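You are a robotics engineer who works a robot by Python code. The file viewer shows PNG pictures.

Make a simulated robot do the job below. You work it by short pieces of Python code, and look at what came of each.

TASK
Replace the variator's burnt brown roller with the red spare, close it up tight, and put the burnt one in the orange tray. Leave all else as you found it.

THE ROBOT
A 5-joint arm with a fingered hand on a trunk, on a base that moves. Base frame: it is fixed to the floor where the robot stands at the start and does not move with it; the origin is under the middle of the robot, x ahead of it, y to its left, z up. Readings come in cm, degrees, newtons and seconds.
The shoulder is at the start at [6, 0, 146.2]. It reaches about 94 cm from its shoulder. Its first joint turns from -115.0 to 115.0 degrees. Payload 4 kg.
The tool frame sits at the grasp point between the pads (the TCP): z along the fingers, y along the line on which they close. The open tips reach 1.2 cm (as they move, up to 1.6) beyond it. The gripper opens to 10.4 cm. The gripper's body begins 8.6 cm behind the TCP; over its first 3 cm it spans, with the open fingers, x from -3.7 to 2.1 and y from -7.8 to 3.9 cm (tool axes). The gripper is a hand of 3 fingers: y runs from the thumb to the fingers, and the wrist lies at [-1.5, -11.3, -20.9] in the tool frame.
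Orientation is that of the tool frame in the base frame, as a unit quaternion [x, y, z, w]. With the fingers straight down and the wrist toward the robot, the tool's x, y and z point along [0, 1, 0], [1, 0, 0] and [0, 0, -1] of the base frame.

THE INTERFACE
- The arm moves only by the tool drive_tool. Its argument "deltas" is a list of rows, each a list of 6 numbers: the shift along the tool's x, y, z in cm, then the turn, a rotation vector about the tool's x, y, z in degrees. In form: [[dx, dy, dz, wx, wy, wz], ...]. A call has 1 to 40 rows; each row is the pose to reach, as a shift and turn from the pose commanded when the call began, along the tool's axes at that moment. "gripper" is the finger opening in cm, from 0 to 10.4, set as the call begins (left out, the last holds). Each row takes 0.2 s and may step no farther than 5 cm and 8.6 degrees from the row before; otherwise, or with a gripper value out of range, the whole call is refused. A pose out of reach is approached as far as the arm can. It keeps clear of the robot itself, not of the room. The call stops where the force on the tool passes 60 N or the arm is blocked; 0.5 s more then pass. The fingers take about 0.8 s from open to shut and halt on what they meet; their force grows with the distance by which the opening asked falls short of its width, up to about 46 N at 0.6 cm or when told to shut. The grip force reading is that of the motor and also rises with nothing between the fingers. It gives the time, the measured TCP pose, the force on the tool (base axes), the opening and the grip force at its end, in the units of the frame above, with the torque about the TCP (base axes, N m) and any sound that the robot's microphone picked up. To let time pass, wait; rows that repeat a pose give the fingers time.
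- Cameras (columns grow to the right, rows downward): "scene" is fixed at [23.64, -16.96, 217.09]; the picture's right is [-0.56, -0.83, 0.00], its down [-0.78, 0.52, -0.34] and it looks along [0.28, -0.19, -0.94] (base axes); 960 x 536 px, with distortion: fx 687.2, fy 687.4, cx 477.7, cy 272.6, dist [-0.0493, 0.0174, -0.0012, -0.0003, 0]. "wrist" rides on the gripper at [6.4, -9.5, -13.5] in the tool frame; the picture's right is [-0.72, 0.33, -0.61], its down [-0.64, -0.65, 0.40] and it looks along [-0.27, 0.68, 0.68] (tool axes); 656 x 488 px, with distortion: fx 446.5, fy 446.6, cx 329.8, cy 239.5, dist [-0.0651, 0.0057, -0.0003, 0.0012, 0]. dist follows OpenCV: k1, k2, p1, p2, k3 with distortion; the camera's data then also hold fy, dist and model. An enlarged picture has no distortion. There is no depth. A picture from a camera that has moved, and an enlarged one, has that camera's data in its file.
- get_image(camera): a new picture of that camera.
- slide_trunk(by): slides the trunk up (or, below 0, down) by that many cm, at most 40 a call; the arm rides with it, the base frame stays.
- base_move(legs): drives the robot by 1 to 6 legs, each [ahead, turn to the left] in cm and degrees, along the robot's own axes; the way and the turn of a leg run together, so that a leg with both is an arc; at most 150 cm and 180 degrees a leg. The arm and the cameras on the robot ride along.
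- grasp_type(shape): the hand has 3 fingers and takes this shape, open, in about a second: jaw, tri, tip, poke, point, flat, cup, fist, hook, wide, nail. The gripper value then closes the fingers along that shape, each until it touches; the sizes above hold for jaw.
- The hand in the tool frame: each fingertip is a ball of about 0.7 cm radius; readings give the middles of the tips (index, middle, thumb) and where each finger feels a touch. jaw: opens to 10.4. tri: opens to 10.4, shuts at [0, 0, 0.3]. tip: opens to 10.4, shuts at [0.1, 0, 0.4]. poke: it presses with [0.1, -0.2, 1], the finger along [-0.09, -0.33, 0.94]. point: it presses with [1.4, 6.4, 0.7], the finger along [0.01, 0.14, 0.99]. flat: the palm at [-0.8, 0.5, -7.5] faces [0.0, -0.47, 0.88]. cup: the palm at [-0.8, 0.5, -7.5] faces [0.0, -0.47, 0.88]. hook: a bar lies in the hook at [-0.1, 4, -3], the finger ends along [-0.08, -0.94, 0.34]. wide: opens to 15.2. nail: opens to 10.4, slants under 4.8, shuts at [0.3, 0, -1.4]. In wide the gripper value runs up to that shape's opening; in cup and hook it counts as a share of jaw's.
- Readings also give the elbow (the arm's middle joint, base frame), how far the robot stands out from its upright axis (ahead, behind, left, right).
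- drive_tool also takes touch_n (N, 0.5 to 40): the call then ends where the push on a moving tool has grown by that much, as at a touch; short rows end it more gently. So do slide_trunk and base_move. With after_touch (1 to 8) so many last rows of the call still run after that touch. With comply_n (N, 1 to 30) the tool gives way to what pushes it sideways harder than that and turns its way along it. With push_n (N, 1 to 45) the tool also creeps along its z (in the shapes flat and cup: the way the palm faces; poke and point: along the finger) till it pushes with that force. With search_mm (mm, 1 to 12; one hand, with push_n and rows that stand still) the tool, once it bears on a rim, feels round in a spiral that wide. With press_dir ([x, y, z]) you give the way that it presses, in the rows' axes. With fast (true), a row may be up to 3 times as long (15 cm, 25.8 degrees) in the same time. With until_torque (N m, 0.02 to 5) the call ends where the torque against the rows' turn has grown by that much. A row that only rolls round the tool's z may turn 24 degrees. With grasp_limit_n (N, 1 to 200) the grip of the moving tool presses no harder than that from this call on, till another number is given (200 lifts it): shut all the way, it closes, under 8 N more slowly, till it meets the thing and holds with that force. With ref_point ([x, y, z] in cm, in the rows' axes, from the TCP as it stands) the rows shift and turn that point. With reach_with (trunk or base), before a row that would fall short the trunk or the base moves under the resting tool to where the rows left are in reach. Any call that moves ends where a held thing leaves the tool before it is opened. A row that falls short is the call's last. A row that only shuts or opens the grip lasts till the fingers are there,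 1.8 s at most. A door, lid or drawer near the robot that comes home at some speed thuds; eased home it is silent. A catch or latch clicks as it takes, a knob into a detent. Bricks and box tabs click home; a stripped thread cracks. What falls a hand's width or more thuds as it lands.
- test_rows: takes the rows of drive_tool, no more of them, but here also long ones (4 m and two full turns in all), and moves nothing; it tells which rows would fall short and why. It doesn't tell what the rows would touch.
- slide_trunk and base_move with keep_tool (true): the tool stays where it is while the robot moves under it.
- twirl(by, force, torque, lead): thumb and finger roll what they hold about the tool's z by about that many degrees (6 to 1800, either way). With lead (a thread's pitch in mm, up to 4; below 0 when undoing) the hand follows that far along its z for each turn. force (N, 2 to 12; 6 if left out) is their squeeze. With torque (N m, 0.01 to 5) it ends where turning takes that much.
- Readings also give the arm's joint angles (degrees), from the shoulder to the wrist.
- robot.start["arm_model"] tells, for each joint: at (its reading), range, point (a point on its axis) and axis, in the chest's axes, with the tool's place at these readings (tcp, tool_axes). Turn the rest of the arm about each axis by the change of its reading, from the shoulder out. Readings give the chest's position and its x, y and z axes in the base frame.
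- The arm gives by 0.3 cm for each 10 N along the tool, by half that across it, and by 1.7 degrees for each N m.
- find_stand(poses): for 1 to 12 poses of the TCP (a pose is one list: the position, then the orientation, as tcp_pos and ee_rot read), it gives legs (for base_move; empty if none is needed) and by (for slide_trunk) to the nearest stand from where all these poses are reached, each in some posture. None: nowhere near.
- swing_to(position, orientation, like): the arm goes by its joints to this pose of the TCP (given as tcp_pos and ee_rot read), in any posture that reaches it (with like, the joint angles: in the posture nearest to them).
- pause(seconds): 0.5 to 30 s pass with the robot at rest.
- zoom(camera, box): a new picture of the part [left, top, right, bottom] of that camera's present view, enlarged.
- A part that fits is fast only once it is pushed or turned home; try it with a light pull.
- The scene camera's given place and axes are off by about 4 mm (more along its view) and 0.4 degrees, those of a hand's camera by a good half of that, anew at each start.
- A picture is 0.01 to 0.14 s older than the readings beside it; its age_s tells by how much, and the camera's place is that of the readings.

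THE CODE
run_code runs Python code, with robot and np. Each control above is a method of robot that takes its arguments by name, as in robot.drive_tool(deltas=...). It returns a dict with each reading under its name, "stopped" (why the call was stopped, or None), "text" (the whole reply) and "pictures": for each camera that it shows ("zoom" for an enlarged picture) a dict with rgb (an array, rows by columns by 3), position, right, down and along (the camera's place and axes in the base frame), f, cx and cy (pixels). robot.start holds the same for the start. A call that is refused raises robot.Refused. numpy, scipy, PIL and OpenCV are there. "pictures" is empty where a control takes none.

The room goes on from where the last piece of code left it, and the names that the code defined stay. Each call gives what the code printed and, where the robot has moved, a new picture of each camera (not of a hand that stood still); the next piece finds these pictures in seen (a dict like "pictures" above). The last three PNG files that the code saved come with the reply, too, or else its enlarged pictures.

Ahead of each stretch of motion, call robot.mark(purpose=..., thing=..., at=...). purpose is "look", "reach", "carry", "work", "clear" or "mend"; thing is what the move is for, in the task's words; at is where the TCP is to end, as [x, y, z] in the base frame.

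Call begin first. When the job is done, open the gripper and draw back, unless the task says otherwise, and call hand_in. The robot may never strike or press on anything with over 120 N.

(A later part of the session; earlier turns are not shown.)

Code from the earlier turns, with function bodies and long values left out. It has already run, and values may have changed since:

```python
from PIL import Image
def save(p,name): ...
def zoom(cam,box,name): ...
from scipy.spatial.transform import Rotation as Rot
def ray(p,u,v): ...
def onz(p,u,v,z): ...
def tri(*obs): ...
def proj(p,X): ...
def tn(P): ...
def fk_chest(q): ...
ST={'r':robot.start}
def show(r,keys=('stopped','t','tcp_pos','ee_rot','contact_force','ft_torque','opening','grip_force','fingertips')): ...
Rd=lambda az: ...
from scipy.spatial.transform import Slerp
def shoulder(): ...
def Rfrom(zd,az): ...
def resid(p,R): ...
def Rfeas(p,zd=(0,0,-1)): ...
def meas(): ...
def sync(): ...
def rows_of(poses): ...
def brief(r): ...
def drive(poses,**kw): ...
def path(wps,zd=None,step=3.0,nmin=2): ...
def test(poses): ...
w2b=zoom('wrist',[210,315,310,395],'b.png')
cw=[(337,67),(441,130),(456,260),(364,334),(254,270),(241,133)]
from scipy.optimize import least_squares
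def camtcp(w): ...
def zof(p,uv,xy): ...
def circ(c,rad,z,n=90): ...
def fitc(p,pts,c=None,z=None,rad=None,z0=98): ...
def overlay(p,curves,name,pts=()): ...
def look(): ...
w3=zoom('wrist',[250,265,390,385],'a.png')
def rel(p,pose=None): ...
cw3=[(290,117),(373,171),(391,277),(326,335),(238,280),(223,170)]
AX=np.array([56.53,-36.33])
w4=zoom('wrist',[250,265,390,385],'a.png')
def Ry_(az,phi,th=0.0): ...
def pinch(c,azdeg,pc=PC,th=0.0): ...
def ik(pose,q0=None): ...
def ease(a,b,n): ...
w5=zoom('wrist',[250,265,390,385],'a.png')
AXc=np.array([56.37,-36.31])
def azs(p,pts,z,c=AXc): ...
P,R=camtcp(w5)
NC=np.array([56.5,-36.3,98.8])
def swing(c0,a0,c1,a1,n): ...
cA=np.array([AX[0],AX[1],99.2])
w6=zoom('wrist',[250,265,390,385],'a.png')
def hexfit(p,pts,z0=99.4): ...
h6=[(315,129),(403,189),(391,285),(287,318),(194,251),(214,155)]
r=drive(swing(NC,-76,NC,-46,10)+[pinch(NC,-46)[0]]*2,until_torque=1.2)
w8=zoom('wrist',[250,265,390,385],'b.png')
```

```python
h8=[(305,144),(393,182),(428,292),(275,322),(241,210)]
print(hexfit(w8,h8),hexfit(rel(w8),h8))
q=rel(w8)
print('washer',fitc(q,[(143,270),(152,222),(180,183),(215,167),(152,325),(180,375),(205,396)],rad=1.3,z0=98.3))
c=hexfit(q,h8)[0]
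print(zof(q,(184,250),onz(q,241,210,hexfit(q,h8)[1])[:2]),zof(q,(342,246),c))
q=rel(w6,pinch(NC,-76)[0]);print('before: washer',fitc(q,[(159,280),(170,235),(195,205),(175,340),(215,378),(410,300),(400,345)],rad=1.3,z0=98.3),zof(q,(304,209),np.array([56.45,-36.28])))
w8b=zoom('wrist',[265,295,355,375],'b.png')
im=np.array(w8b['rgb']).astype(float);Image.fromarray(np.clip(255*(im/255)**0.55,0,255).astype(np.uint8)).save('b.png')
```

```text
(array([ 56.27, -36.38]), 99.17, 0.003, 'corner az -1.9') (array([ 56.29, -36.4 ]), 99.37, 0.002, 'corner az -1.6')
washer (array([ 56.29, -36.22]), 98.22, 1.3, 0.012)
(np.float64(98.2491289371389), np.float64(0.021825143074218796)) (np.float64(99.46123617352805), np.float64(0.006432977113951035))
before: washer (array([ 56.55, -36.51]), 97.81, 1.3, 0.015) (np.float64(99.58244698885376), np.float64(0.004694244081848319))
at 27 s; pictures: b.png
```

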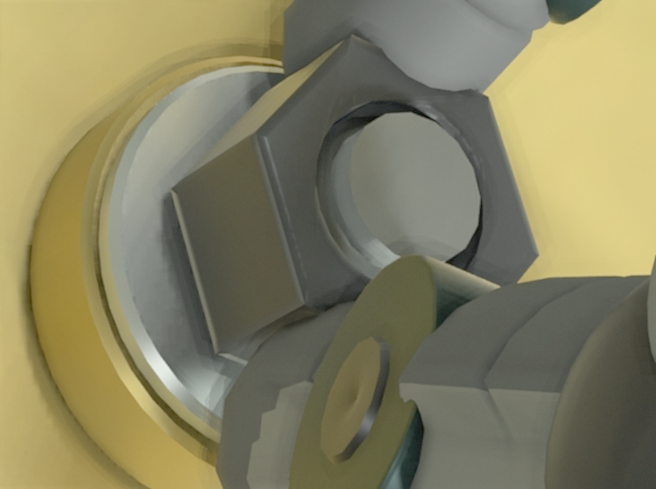

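```python
def heights(q,hexp,shaft,bossb,wash):
    c,z,e,a=hexfit(q,hexp)
    print(c,z,a,'| shaft-nut %.3f'%(fitc(q,shaft,c=c,z0=z)[1]-z),fitc(q,shaft,c=c,z0=z)[2:],'| nut-bossbottom %.3f'%(z-fitc(q,bossb,c=c,z0=z-2.2)[1]),fitc(q,bossb,c=c,z0=z-2.2)[2:],'| nut-washer %.3f'%(z-fitc(q,wash,c=c,z0=z-1.1)[1]),fitc(q,wash,c=c,z0=z-1.1)[2:])
heights(w2b,cw,[(308,185),(322,147),(358,131),(398,150),(415,200),(400,240),(365,257),(325,238)],[(58,255),(75,185),(110,127),(80,350),(140,415),(215,438),(280,428)],[(135,222),(150,150),(200,92),(255,77),(165,325),(220,373),(290,388),(360,366)])
heights(w8b,[(354,34),(489,95),(539,256),(305,307),(257,135)],[(350,175),(365,128),(405,112),(450,130),(480,180),(478,225),(365,220),(395,252)],[(30,275),(42,205),(85,137),(48,360),(90,430),(150,480)],[(112,230),(125,160),(170,100),(240,72),(130,310),(175,380),(210,410)])
for nm,w in (('a.png',w2b),('b.png',w8b),('c.png',w4)):
    im=np.array(w['rgb']).astype(float);Image.fromarray(np.clip(255*(im/255)**0.55,0,255).astype(np.uint8)).save(nm)
```

```text
[ 56.37 -36.32] 99.49 corner az -2.9 | shaft-nut 0.170 (0.499, 0.015) | nut-bossbottom 2.190 (1.484, 0.04) | nut-washer 1.160 (1.303, 0.035)
[ 56.21 -36.2 ] 99.38 corner az -2.1 | shaft-nut 0.180 (0.487, 0.011) | nut-bossbottom 2.160 (1.467, 0.037) | nut-washer 1.280 (1.312, 0.052)
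at 27 s; pictures: a.png, b.png, c.png
```

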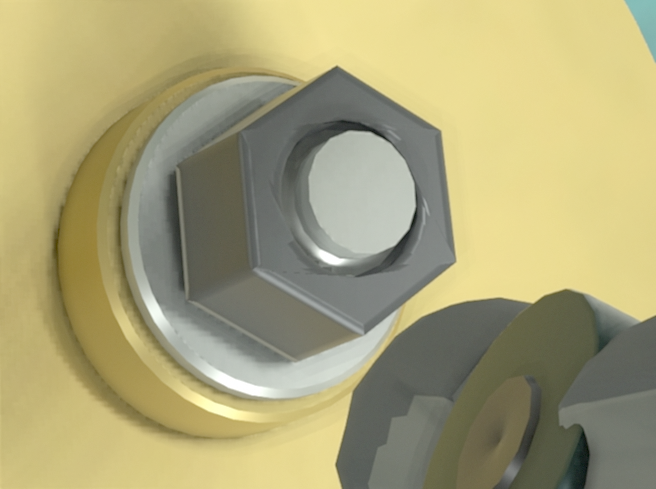

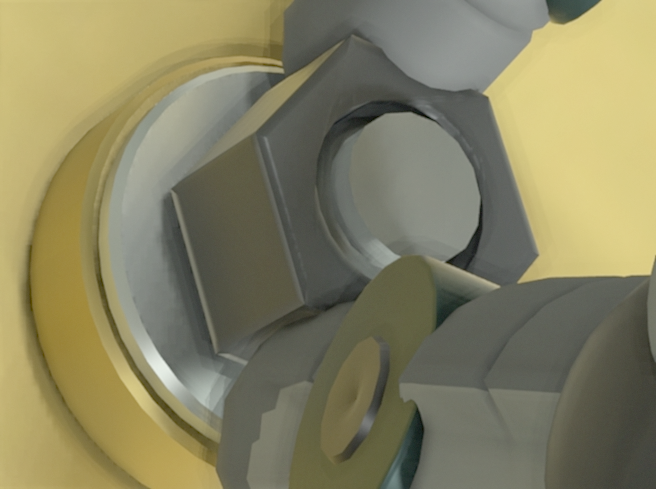

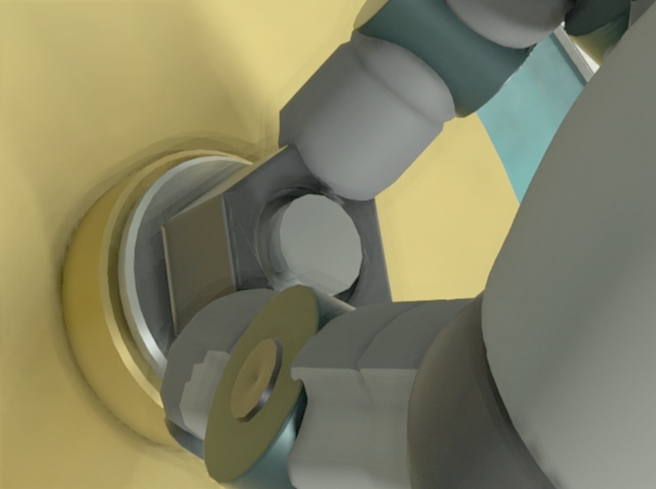

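```python
r=drive(swing(NC,-46,NC,-24,7)+[pinch(NC,-24)[0]]*2,until_torque=1.2)
W9=look();w9=zoom('wrist',[255,285,365,385],'b.png')
def bright(w,nm,g=0.6):
    im=np.array(w['rgb']).astype(float);Image.fromarray(np.clip(255*(im/255)**g,0,255).astype(np.uint8)).save(nm)
def hexa(c,z,az,rad=1.073,h=1.1):
    a=np.radians(az+60*np.arange(7));T=np.stack([c[0]+rad*np.cos(a),c[1]+rad*np.sin(a),np.full(7,z)],1);B=T-[0,0,h]
    return [T,B]+[np.array([T[i],B[i]]) for i in range(6)]
bright(w9,'b.png')
overlay(rel(w9),hexa([56.4,-36.3],99.4,-2.5),'c.png')
```

```text
t 28.6 tcp [ 56.27 -36.64  98.93] z [-0.082, -0.171, -0.982] yaz -24.5 F [0.1, -5.6, 0.9] T [0.02, 0.05, 0.02] open 1.15 grip 30.0
    mean force: [-0.85, -5.29, -0.35]
    fingertips: [[0.09, 1.23, 0.37], [-0.83, -0.18, -5.89], [0.4, -1.44, 0.2]]
    touch: [[0.09, 0.89, 0.46], -, [0.27, -1.02, 0.34]]
    joint angles: [40.2, 72.7, 0.0, 90.4, 0.0, -21.3, -18.1]
    joints allow a turn about the tool's z of: [0.0, 0.0]
    stops so far: 1
cam tcp [ 56.31 -36.49  99.08] cmd [ 56.54 -36.3   99.05] rot err [0.26 0.12 0.35]
at 29 s; pictures: scene, wrist, b.png, c.png
```

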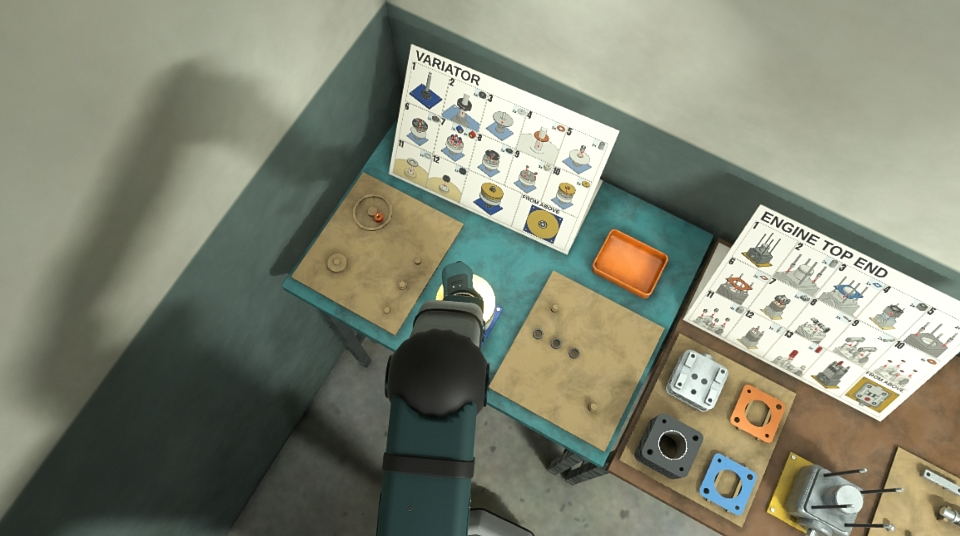

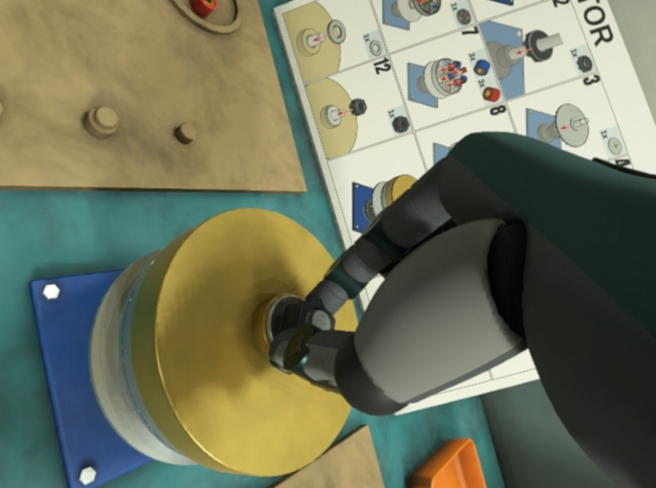

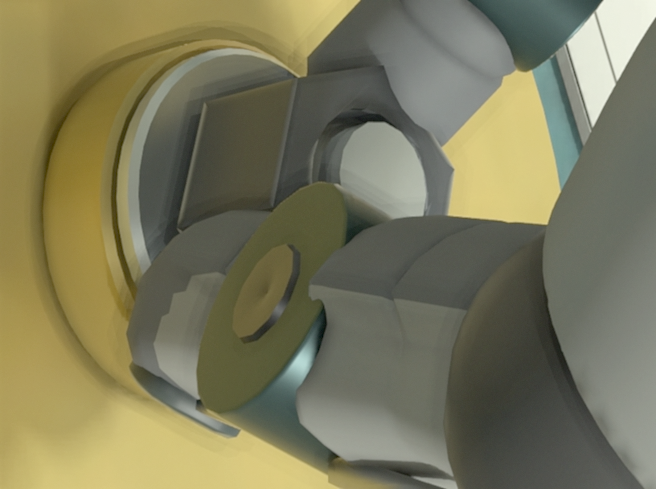

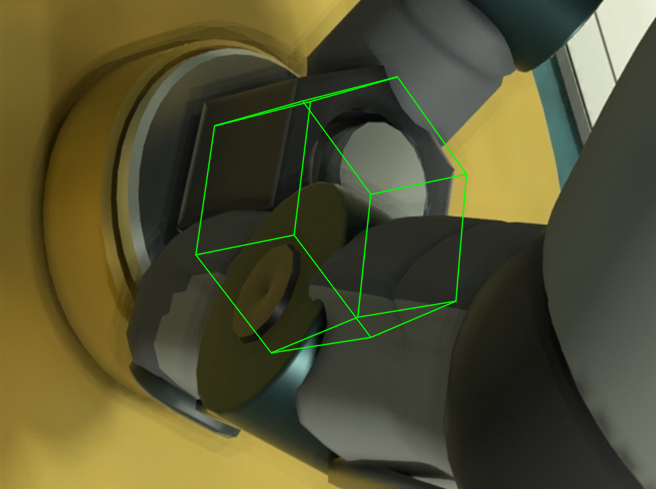

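```python
def hexfit2(q,top,bot,az0=0,z0=99.4,c0=(56.4,-36.3),h=1.08):
    def f(x):
        o=[]
        for pts,dz in ((top,0),(bot,-h)):
            a=np.radians(x[3]+60*np.arange(6));T=np.stack([x[0]+1.073*np.cos(a),x[1]+1.073*np.sin(a),np.full(6,x[2]+dz)],1);U=proj(q,T)
            for u in pts:
                d=U-np.array(u);o+=list(d[np.argmin(np.linalg.norm(d,axis=1))])
        return o
    s=least_squares(f,[c0[0],c0[1],z0,az0]);return s.x,round(float(np.abs(s.fun).max()),1)
print(hexfit2(w9,[(383,66),(454,170),(298,78),(273,208)],[(203,101),(178,232)],c0=(56.3,-36.3)))
print(hexfit2(w8b,[(354,34),(489,95),(539,256),(305,307),(257,135)],[(171,189),(215,352)],c0=(56.3,-36.3),z0=99.2))
print(hexfit2(w6,h6,[(186,315),(273,377),(375,346)],c0=(56.2,-36.3)))
print(hexfit2(w5,[(216,139),(185,238)],[(131,145),(98,240),(135,336)],c0=(56.2,-36.3)))
print(hexfit2(w3,cw3,[(160,202),(175,308)],c0=(56.3,-36.3)))
print(hexfit2(w2b,cw,[(176,168),(187,300),(296,360)],c0=(56.3,-36.3)))
```

```text
(array([ 56.24, -36.3 ,  99.42,  -7.08]), 4.1)
(array([ 56.22, -36.22,  99.35,  -2.12]), 2.7)
(array([ 56.16, -36.25,  99.51,  -3.02]), 3.8)
(array([ 56.28, -36.37,  99.33,  -2.15]), 2.4)
(array([ 56.33, -36.39,  99.35,  -2.65]), 1.7)
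(array([ 56.38, -36.33,  99.46,  -2.8 ]), 1.6)
at 29 s; pictures: none, as the robot has not moved
```

```python
NC=np.array([56.48,-36.27,98.85])
r=drive(swing([56.5,-36.3,98.8],-24,NC,-8,7)+[pinch(NC,-8)[0]]*1,gripper=0,grasp_limit_n=10,until_torque=1.0)
W10=look();w10=zoom('wrist',[255,285,365,385],'b.png')
bright(w10,'b.png')
```

```text
t 30.5 tcp [ 56.29 -36.22  99.04] z [-0.062, -0.41, -0.91] yaz -8.3 F [1.9, -2.3, 0.4] T [-0.01, -0.02, 0.01] open 1.4 grip 9.7
    fingertips: [[0.06, 1.43, 0.43], [-0.83, -0.18, -5.89], [0.21, -1.48, 0.27]]
    touch: [[0.07, 1.04, 0.47], -, [0.08, -1.05, 0.34]]
    joint angles: [38.8, 73.4, 0.0, 93.3, 0.0, -30.0, -37.3]
    joints allow a turn about the tool's z of: [0.0, 0.0]
    stops so far: 1
cam tcp [ 56.49 -36.21  98.98] cmd [ 56.53 -36.2   99.09] rot err [0.15 0.15 0.32]
at 31 s; pictures: scene, wrist, b.png
```

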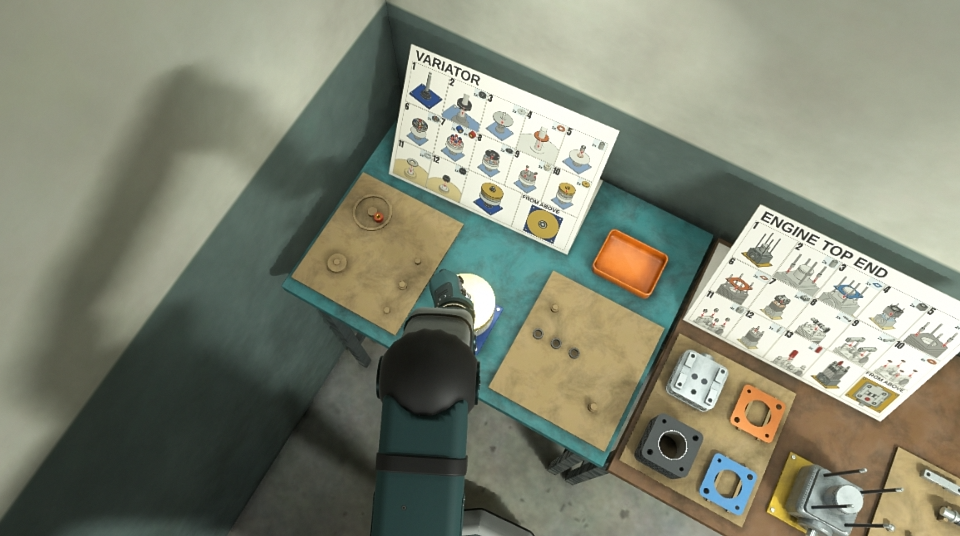

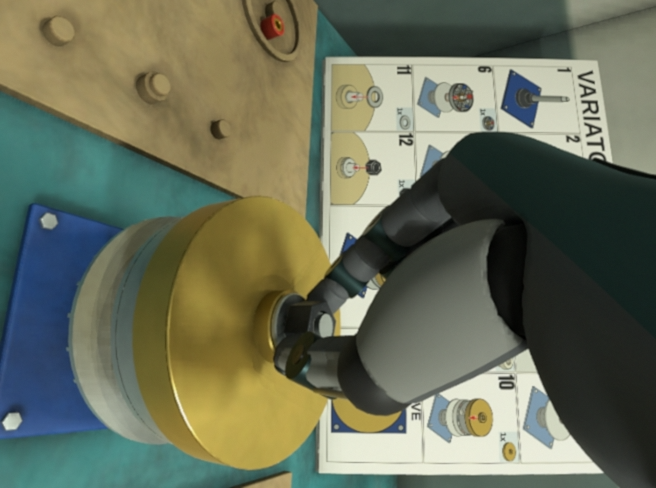

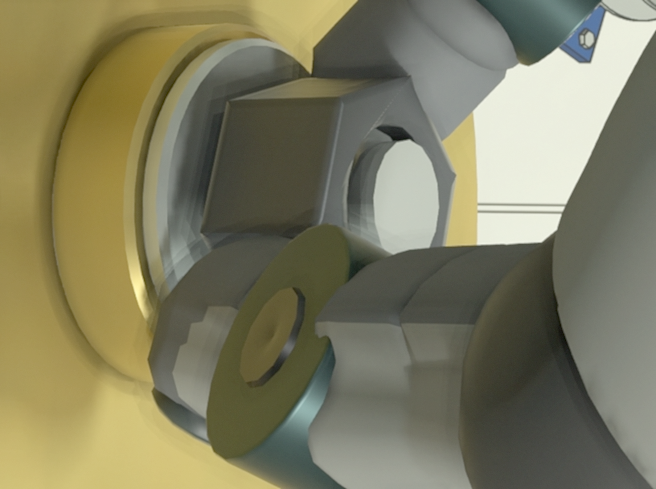

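```python
x,e=hexfit2(w10,[(410,76),(456,177),(341,98),(320,230)],[(228,100),(202,232)],az0=15,c0=(56.3,-36.3));print(x,e)
print('shaft',fitc(w10,[(374,200),(385,155),(407,139),(430,160),(438,205),(430,245)],c=x[:2],z0=99.5))
print('boss',fitc(w10,[(52,200),(65,120),(100,58),(60,285),(95,350)],c=x[:2],z0=97.3))
```

```text
[ 56.44 -36.3   99.29  12.84] 3.5
shaft (array([ 56.44, -36.3 ]), 99.45, 0.493, 0.006)
boss (array([ 56.44, -36.3 ]), 97.03, 1.486, 0.016)
at 31 s; pictures: none, as the robot has not moved
```

```python
AX=np.array([56.45,-36.29])
RV=Rfeas([AX[0],AX[1],99.3]);AZV=np.degrees(np.arctan2(RV[1,1],RV[0,1]));print(AZV)
ARC=[(-62,1.95),(-52,1.45),(-35,1.35),(-12,1.35),(12,1.35),(35,1.35),(52,1.45),(62,1.95)]
def loop(z0,z1,n,sgn=1,yi=2.0,yt=-2.12,dr=0.0):
    """n loops; sgn=+1 undoes (anticlockwise from above), -1 does up"""
    pts=[]
    for k in range(n):
        for th,R_ in ARC: t=np.radians(th);R_+=dr;pts.append((sgn*R_*np.sin(t)-0.04,R_*np.cos(t)-yi))
        for th,R_ in ARC: t=np.radians(th);R_+=dr;pts.append((-sgn*R_*np.sin(t)-0.04,-R_*np.cos(t)-yt))
    out=[]
    for i,(x,y) in enumerate(pts):
        p=np.array([AX[0],AX[1],z0+(z1-z0)*(i+1)/len(pts)])+x*RV[:,0]+y*RV[:,1];out.append((p,Rfeas(p)))
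    return out
def at(z,x=0,y=0):
    p=np.array([AX[0],AX[1],z])+x*RV[:,0]+y*RV[:,1];return (p,Rfeas(p))
ps=[ST['cmd']]+swing(NC,-8,[AX[0],AX[1],99.05],AZV,6)[:]
ang=[np.degrees(Rot.from_matrix(a[1].T@b[1]).magnitude()) for a,b in zip(ps,ps[1:])];print(np.round(ang,1))
ps=[ST['cmd']]+[pinch(NC+(np.array([AX[0],AX[1],99.05])-NC)*u,-8+(AZV+8)*u)[0] for u in (0.12,0.28,0.46,0.64,0.82,1)]
ang=[np.degrees(Rot.from_matrix(a[1].T@b[1]).magnitude()) for a,b in zip(ps,ps[1:])];print(np.round(ang,1))
r=drive(ps+loop(99.3,99.4,2)+[at(99.4)],gripper=2.6)
w11=zoom('wrist',[255,285,365,385],'b.png');bright(w11,'b.png')
```

```text
-39.50028829664544
[5.2 7.3 8.2 8.  6.8 4.6]
[5.2 6.7 7.2 7.1 7.  6.9]
t 39.6 tcp [ 55.95 -36.46  99.25] z [-0.003, 0.001, -1.0] yaz -40.0 F [0.2, 0.9, 0.6] T [-0.02, 0.05, -0.04] open 2.57 grip 0.1
    fingertips: [[0.04, 2.03, 0.39], [-0.85, -0.34, -4.7], [-0.08, -2.0, 0.22]]
    joint angles: [41.4, 72.2, 0.0, 90.7, 0.0, -19.7, -0.1]
    joints allow a turn about the tool's z of: [0.0, 0.0]
    stops so far: 1
at 40 s; pictures: scene, wrist, b.png
```

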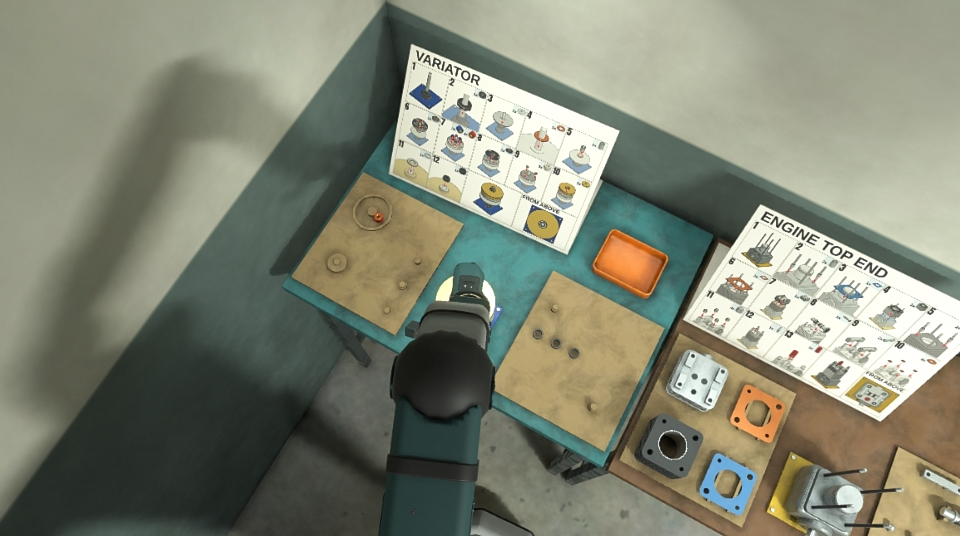

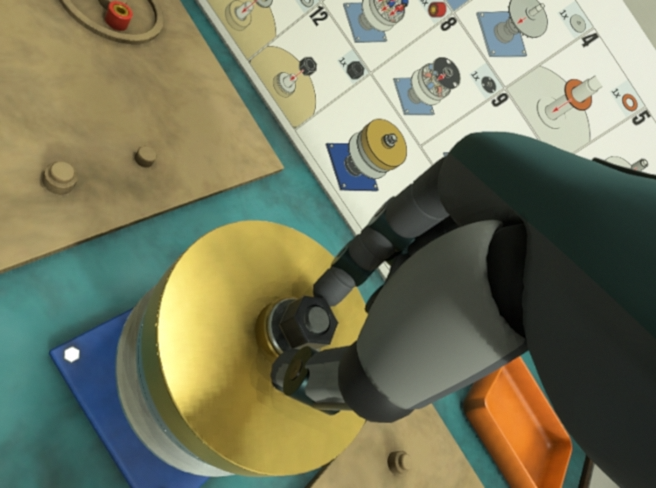

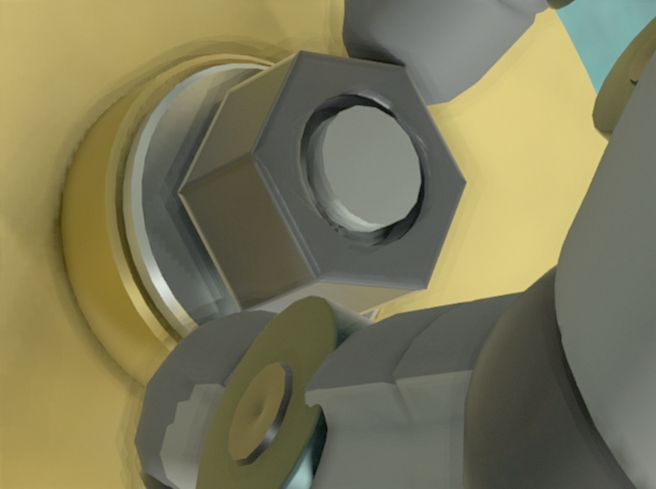

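```python
q=rel(w11)
x,e=hexfit2(q,[(300,52),(407,66),(466,182),(427,289),(318,283),(252,155)],[(179,191),(243,310)],az0=25,c0=AX);print(x,e)
print('shaft',fitc(q,[(322,160),(335,118),(365,105),(400,122),(421,170),(410,212),(378,231),(340,210)],c=x[:2],z0=99.5))
print('boss',fitc(q,[(62,225),(75,160),(112,100),(75,295),(115,360)],c=x[:2],z0=97.3))
print(camtcp(w11)[0],ST['cmd'][0])
```

```text
[ 56.59 -36.31  99.56  22.06] 3.8
shaft (array([ 56.59, -36.31]), 99.66, 0.508, 0.025)
boss (array([ 56.59, -36.31]), 97.36, 1.505, 0.023)
[ 56.19 -36.31  99.27] [ 56.45 -36.29  99.4 ]
at 40 s; pictures: none, as the robot has not moved
```

```python
L=loop(99.35,99.35,1)
r=drive(L[:3]+[at(99.35,-0.04,1.35-2.0)]*3)
print('F tool',RV.T@np.array(r['mean force']))
a1=zoom('wrist',[255,275,365,375],'a.png');bright(a1,'a.png');a1=rel(a1)
r=drive(L[4:8]+[L[7]])
a2=zoom('wrist',[265,235,415,375],'b.png');bright(a2,'b.png');a2=rel(a2)
r=drive(L[8:11]+[at(99.35,-0.04,-1.35+2.12)]*3)
print('F tool',RV.T@np.array(r['mean force']))
a3=zoom('wrist',[255,285,365,385],'c.png');bright(a3,'c.png');a3=rel(a3)
```

```text
t 41.3 tcp [ 55.69 -36.13  99.14] z [0.001, -0.002, -1.0] yaz -39.9 F [0.7, -3.6, 0.1] T [-0.02, 0.0, -0.04] open 2.27 grip 0.1
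    mean force: [0.95, -2.92, 0.42]
    fingertips: [[0.02, 2.25, 0.56], [-0.85, -0.34, -4.7], [-0.08, -2.0, 0.22]]
    touch: [[0.27, 1.67, 0.55], -, -]
    joint angles: [41.4, 71.9, 0.0, 92.1, 0.0, -21.0, -0.1]
    joints allow a turn about the tool's z of: [0.0, 0.0]
    stops so far: 1
F tool [-1.65  2.59 -0.42]
t 42.9 tcp [ 56.45 -34.55  99.22] z [-0.002, 0.004, -1.0] yaz -38.3 F [0.5, -0.7, 0.1] T [0.02, -0.01, 0.03] open 2.26 grip 0.1
    fingertips: [[0.14, 1.75, 0.39], [-0.85, -0.34, -4.7], [-0.08, -2.0, 0.22]]
    joint angles: [39.7, 71.7, 0.0, 92.8, 0.0, -21.3, 0.1]
    joints allow a turn about the tool's z of: [0.0, 0.0]
    stops so far: 1
t 44.5 tcp [ 56.5  -36.92  99.36] z [-0.01, 0.002, -1.0] yaz -39.7 F [-1.3, 1.9, 0.2] T [-0.01, 0.01, -0.01] open 2.79 grip 0.0
    mean force: [-0.94, 2.38, -0.18]
    fingertips: [[0.02, 2.0, 0.43], [-0.85, -0.34, -4.7], [-0.25, -2.26, 0.28]]
    touch: [-, -, [-0.04, -1.68, 0.26]]
    joint angles: [41.5, 72.8, 0.0, 88.7, 0.0, -18.1, -0.3]
    joints allow a turn about the tool's z of: [0.0, 0.0]
    stops so far: 1
F tool [ 1.24 -2.24  0.18]
at 45 s; pictures: scene, wrist, a.png, b.png, c.png
```

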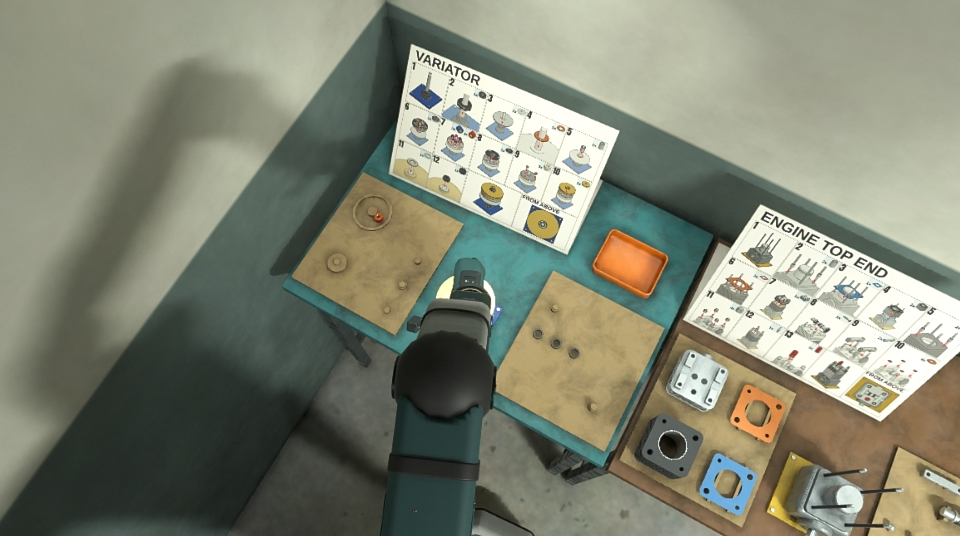

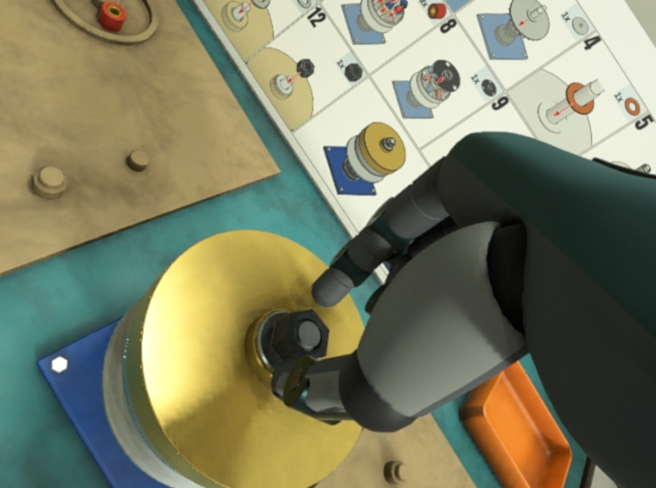

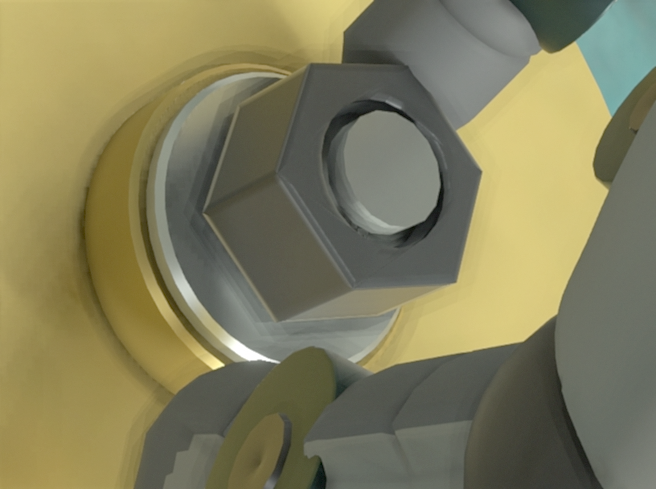

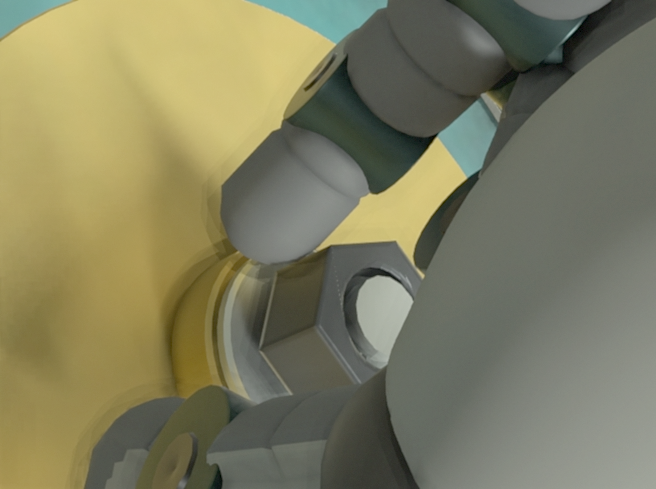

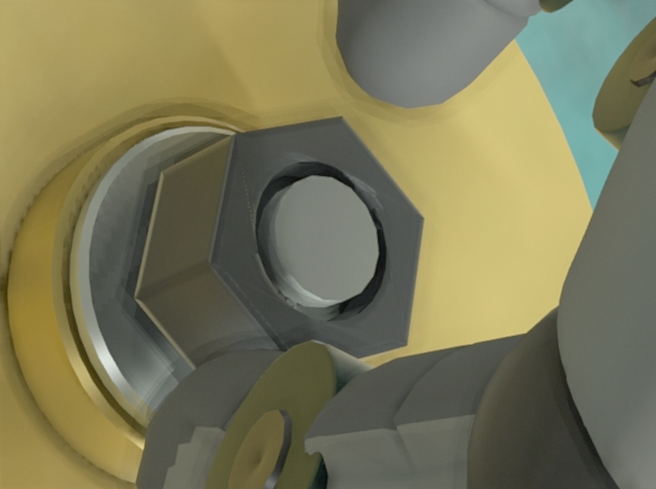

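```python
ARC=[(-68,1.9),(-55,1.2),(-38,0.92),(-13,0.85),(13,0.85),(38,0.92),(57,1.15),(72,1.85)]
L=loop(99.38,99.38,1)
r=drive(L[12:]+loop(99.38,99.45,2)+[at(99.45)]*2)
w12=zoom('wrist',[255,285,365,385],'b.png');bright(w12,'b.png')
```

```text
t 52.6 tcp [ 56.18 -36.28  99.26] z [-0.004, 0.003, -1.0] yaz -39.7 F [0.6, 0.6, 0.4] T [0.02, 0.01, -0.01] open 2.62 grip 0.1
    fingertips: [[0.03, 1.91, 0.47], [-0.85, -0.34, -4.7], [0.13, -2.02, 0.23]]
    joint angles: [41.3, 72.1, 0.0, 90.6, 0.0, -19.4, -0.1]
    joints allow a turn about the tool's z of: [0.0, 0.0]
    stops so far: 1
at 53 s; pictures: scene, wrist, b.png
```

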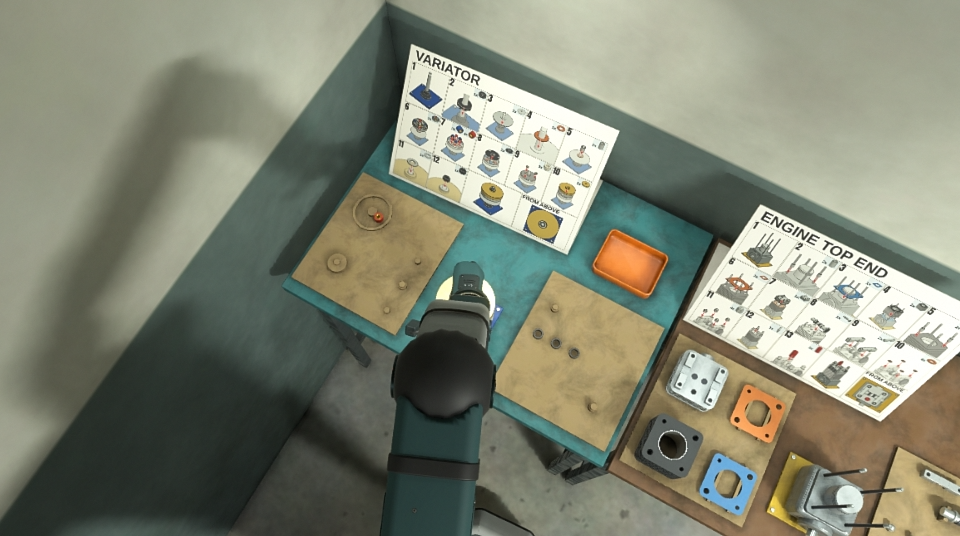

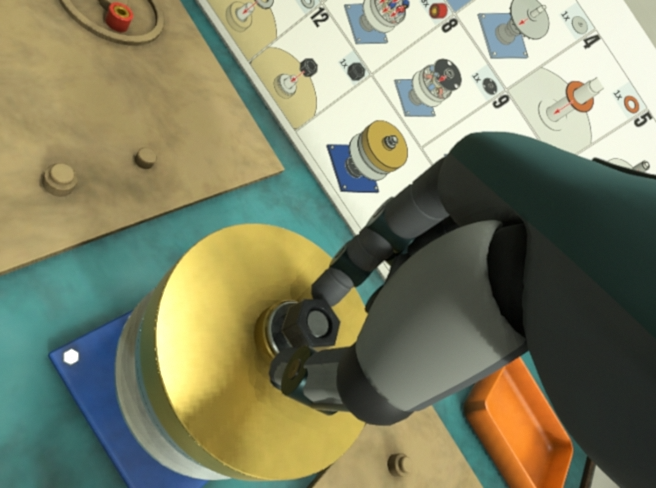

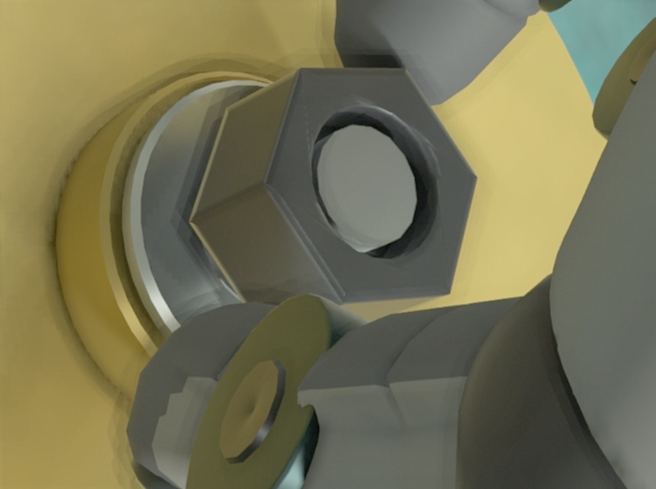

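```python
AX=np.array([56.5,-36.3])
r=drive(loop(99.55,99.8,2)+[at(99.8)]*2)
w13=zoom('wrist',[255,285,365,385],'b.png');bright(w13,'b.png')
```

```text
t 59.9 tcp [ 56.28 -36.33  99.6 ] z [-0.002, 0.004, -1.0] yaz -39.8 F [-0.3, -0.1, 0.1] T [0.03, -0.02, 0.03] open 2.66 grip 0.1
    fingertips: [[-0.02, 2.08, 0.43], [-0.85, -0.34, -4.7], [0.13, -2.02, 0.23]]
    joint angles: [41.3, 71.6, 0.0, 91.1, 0.0, -19.6, 0.0]
    joints allow a turn about the tool's z of: [0.0, 0.0]
    stops so far: 1
at 60 s; pictures: scene, wrist, b.png
```

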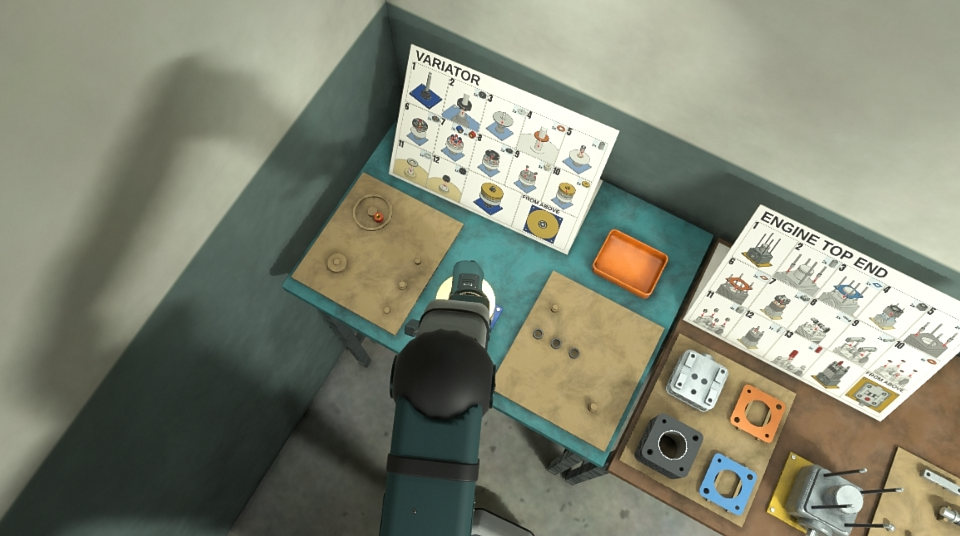

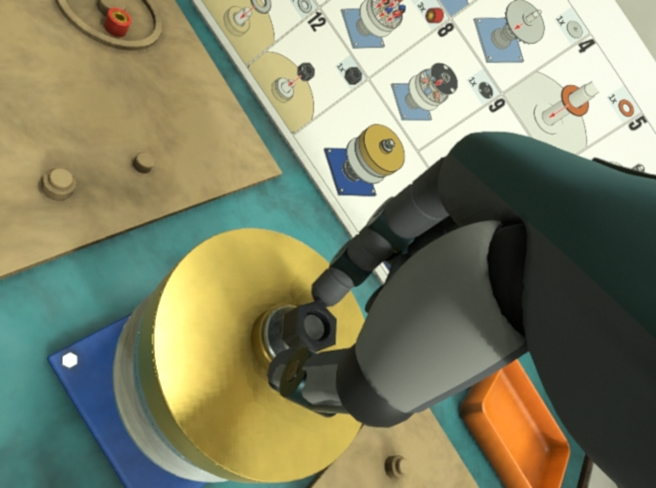

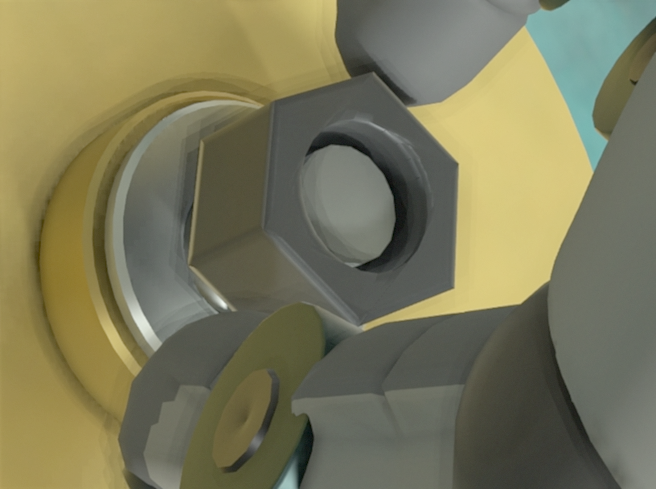

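```python
q=rel(w13)
x,e=hexfit2(q,[(273,102),(373,71),(458,164),(454,288),(357,324),(263,231)],[(200,140),(190,265)],az0=45,c0=AX,z0=99.9);print(x,e)
x12,e=hexfit2(rel(w12,at(99.45)),[(300,68),(406,68),(477,179),(451,295),(342,303),(266,184)],[(225,106),(190,222)],az0=25,c0=AX,z0=99.7);print(x12,e)
print('boss',fitc(q,[(40,265),(55,190),(100,125),(55,335),(100,400)],c=x[:2],z0=97.3))
```

```text
[ 56.44 -36.3   99.93  42.19] 2.1
[ 56.47 -36.18  99.89  29.  ] 2.1
boss (array([ 56.44, -36.3 ]), 97.43, 1.539, 0.02)
at 60 s; pictures: none, as the robot has not moved
```

```python
AX=np.array([56.47,-36.28])
r=drive([at(99.8)],gripper=0,grasp_limit_n=8)
r=drive([at(99.9),at(100.0),at(100.1),at(100.2),at(100.2),at(100.2)],touch_n=4)
w14=zoom('wrist',[255,285,365,385],'b.png');bright(w14,'b.png')
```

```text
t 61.2 tcp [ 56.32 -36.33  99.6 ] z [-0.001, 0.002, -1.0] yaz -39.8 F [0.6, -1.4, 0.7] T [0.02, -0.01, 0.01] open 1.64 grip 8.5
    fingertips: [[0.02, 1.4, 0.4], [-0.77, -0.32, -5.08], [0.05, -1.45, 0.24]]
    touch: [[-0.02, 1.01, 0.44], -, [0.02, -1.02, 0.21]]
    joint angles: [41.3, 71.7, 0.0, 91.0, 0.0, -19.6, 0.0]
    joints allow a turn about the tool's z of: [0.0, 0.0]
    stops so far: 1
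t 62.6 tcp [ 56.13 -36.34  99.8 ] z [-0.001, 0.002, -1.0] yaz -39.8 F [1.8, -0.6, -0.8] T [-0.02, -0.05, -0.02] open 1.64 grip 7.9
    fingertips: [[-0.01, 1.45, 0.42], [-0.78, -0.15, -5.76], [0.02, -1.51, 0.21]]
    touch: [[0.09, 1.01, 0.36], -, [0.01, -0.95, 0.16]]
    joint angles: [41.3, 71.4, 0.0, 91.3, 0.0, -19.7, 0.0]
    joints allow a turn about the tool's z of: [0.0, 0.0]
    stops so far: 1
    stopped in row 5: the force on the tool changed by as much as was asked; the commanded pose now lies on the row's line, as far along as the tool got
at 63 s; pictures: scene, wrist, b.png
```

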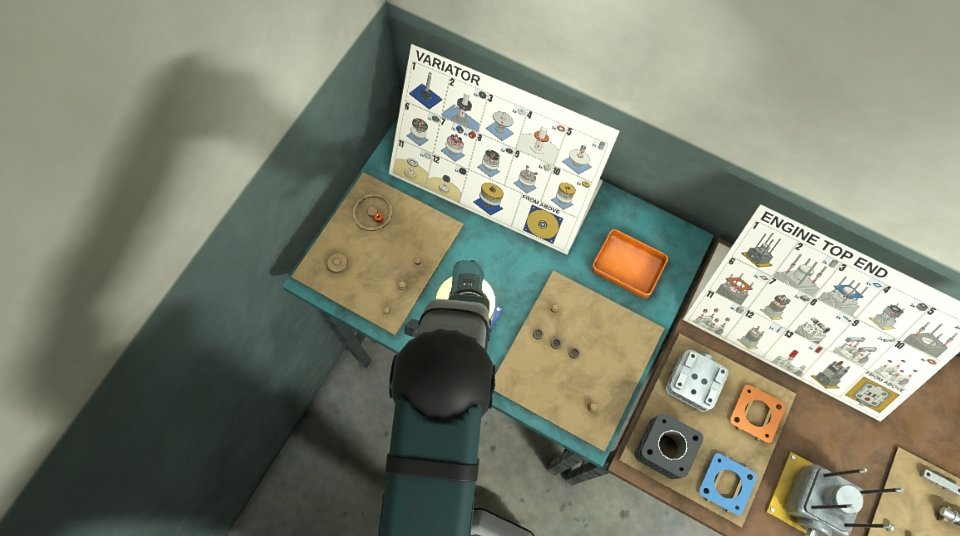

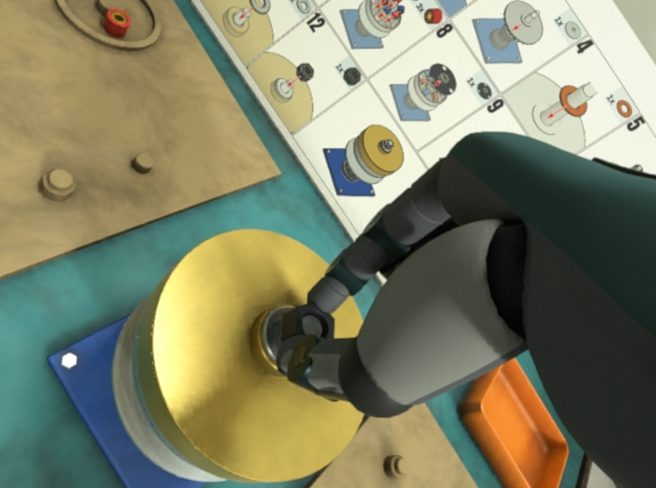

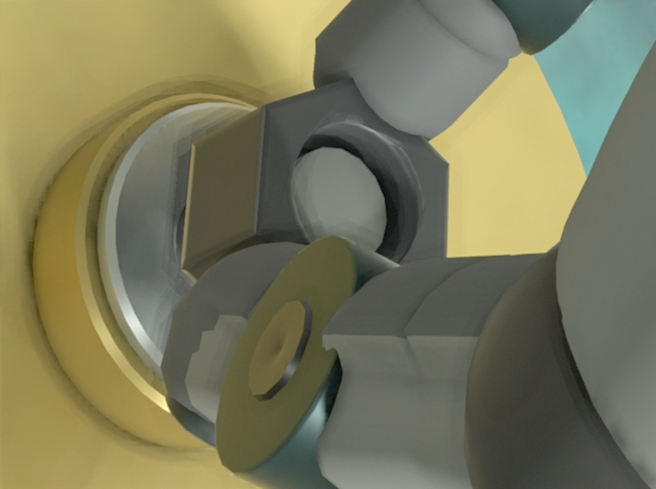

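```python
OFF=np.array([-0.36,-0.06,-0.2])   # reading minus my commanded frame
def sync():
    p,R=meas();ST['cmd']=(p-OFF,R)
def drive(poses,**kw):
    start=ST['cmd']
    r=robot.drive_tool(deltas=rows_of(poses),**kw);ST['r']=r
    if r['stopped'] and "row's line" in r['text']:
        # the commanded pose lies on the rows' path: take the nearest point of it
        m=meas()[0]-OFF;best=None;seq=[start]+list(poses)
        for a,b in zip(seq,seq[1:]):
            d=b[0]-a[0];u=0 if d@d<1e-9 else np.clip((m-a[0])@d/(d@d),0,1);p=a[0]+u*d;e=np.linalg.norm(p-m)
            if best is None or e<best[0]: best=(e,p,Slerp([0,1],Rot.from_matrix([a[1],b[1]]))(u).as_matrix())
        ST['cmd']=best[1:]
    elif r['stopped'] or 'push_n' in kw or 'comply_n' in kw: sync()
    else: ST['cmd']=poses[-1]
    brief(r);return r
ST['cmd']=at(99.92)
ARC=[(-70,1.9),(-57,1.15),(-39,0.82),(-13,0.75),(13,0.75),(39,0.82),(60,1.1),(75,1.85)]
r=drive([at(99.8)]*2+loop(99.7,99.9,2)+[at(99.9)]*2,gripper=2.6)
w15=zoom('wrist',[255,285,365,385],'b.png');bright(w15,'b.png')
```

```text
t 70.2 tcp [ 56.09 -36.36  99.8 ] z [0.001, 0.003, -1.0] yaz -39.8 F [0.1, -0.8, -0.3] T [0.02, 0.0, -0.02] open 2.51 grip 0.0
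    fingertips: [[0.04, 2.07, 0.3], [-0.91, -0.39, -4.76], [0.18, -1.88, 0.33]]
    joint angles: [41.3, 71.4, 0.0, 91.3, 0.0, -19.6, 0.1]
    joints allow a turn about the tool's z of: [0.0, 0.0]
    stops so far: 1
at 70 s; pictures: scene, wrist, b.png
```

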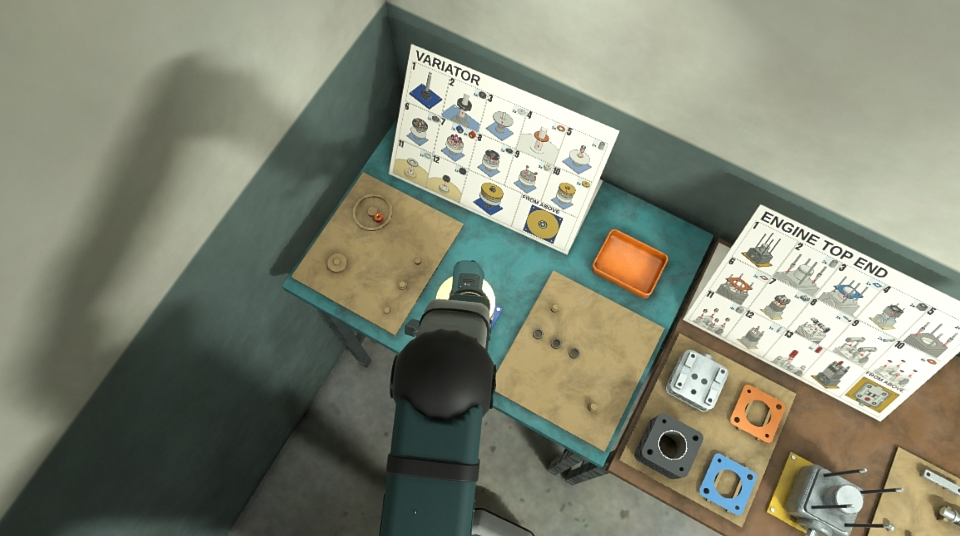

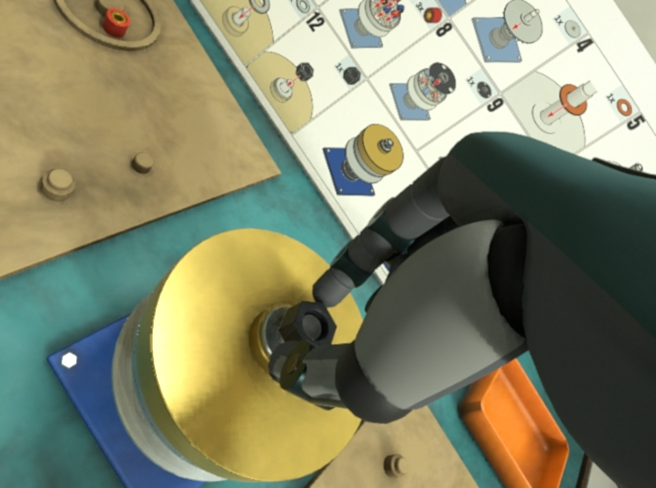

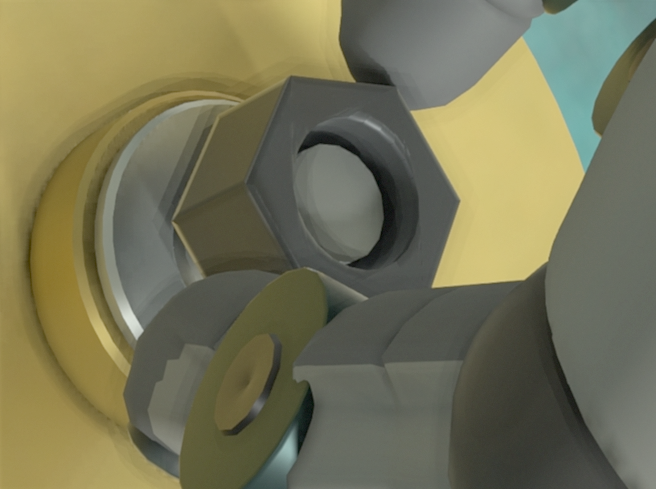

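```python
x,e=hexfit2(rel(w15),[(289,75),(393,85),(459,202),(246,181)],[(173,221),(218,115)],az0=22,c0=AX,z0=99.9);print(x,e)
fa=x[3]-90
cN=lambda z:np.array([AX[0],AX[1],z])
r=drive(swing(cN(99.65),AZV,cN(99.5),fa,7),gripper=3.0)
r=drive([ST['cmd']],gripper=0,grasp_limit_n=10)
r=drive(swing(cN(99.5),fa,cN(99.8),AZV,8)+[pinch(cN(99.8),AZV)[0]]*3)
w16=zoom('wrist',[255,285,365,385],'b.png');bright(w16,'b.png')
```

```text
[ 56.47 -36.3   99.9   23.88] 2.7
t 72.1 tcp [ 56.1  -36.32  99.64] z [0.322, 0.141, -0.936] yaz -66.7 F [-0.2, 0.9, -1.0] T [-0.03, 0.03, -0.01] open 3.0 grip 0.1
    fingertips: [[0.0, 2.2, 0.38], [-0.91, -0.39, -4.76], [-0.01, -2.27, 0.33]]
    joint angles: [43.0, 73.1, 0.0, 94.7, 0.0, -29.3, 32.1]
    joints allow a turn about the tool's z of: [0.0, 0.0]
    stops so far: 1
t 73.6 tcp [ 56.13 -36.36  99.63] z [0.322, 0.141, -0.936] yaz -66.7 F [0.7, -1.3, -0.2] T [-0.01, 0.02, -0.03] open 1.55 grip 9.8
    mean force: [0.34, -0.43, 0.18]
    fingertips: [[0.05, 1.43, 0.39], [-0.74, -0.29, -5.25], [-0.04, -1.5, 0.36]]
    touch: [[-0.04, 1.06, 0.37], -, [0.03, -0.85, 0.38]]
    joint angles: [43.0, 73.1, 0.0, 94.6, 0.0, -29.3, 32.0]
    joints allow a turn about the tool's z of: [0.0, 0.0]
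    stops so far: 1
t 75.9 tcp [ 56.19 -36.2   99.95] z [0.001, -0.002, -1.0] yaz -39.9 F [1.7, -0.7, 0.0] T [0.01, 0.0, -0.01] open 1.49 grip 10.1
    mean force: [1.38, 0.7, 0.18]
    fingertips: [[0.05, 1.43, 0.39], [-0.8, -0.22, -5.87], [-0.04, -1.5, 0.36]]
    touch: [[-0.04, 1.0, 0.38], -, [-0.03, -0.91, 0.28]]
    joint angles: [41.3, 71.2, 0.0, 91.5, 0.0, -19.7, 0.1]
    joints allow a turn about the tool's z of: [0.0, 0.0]
    stops so far: 1
at 76 s; pictures: scene, wrist, b.png
```

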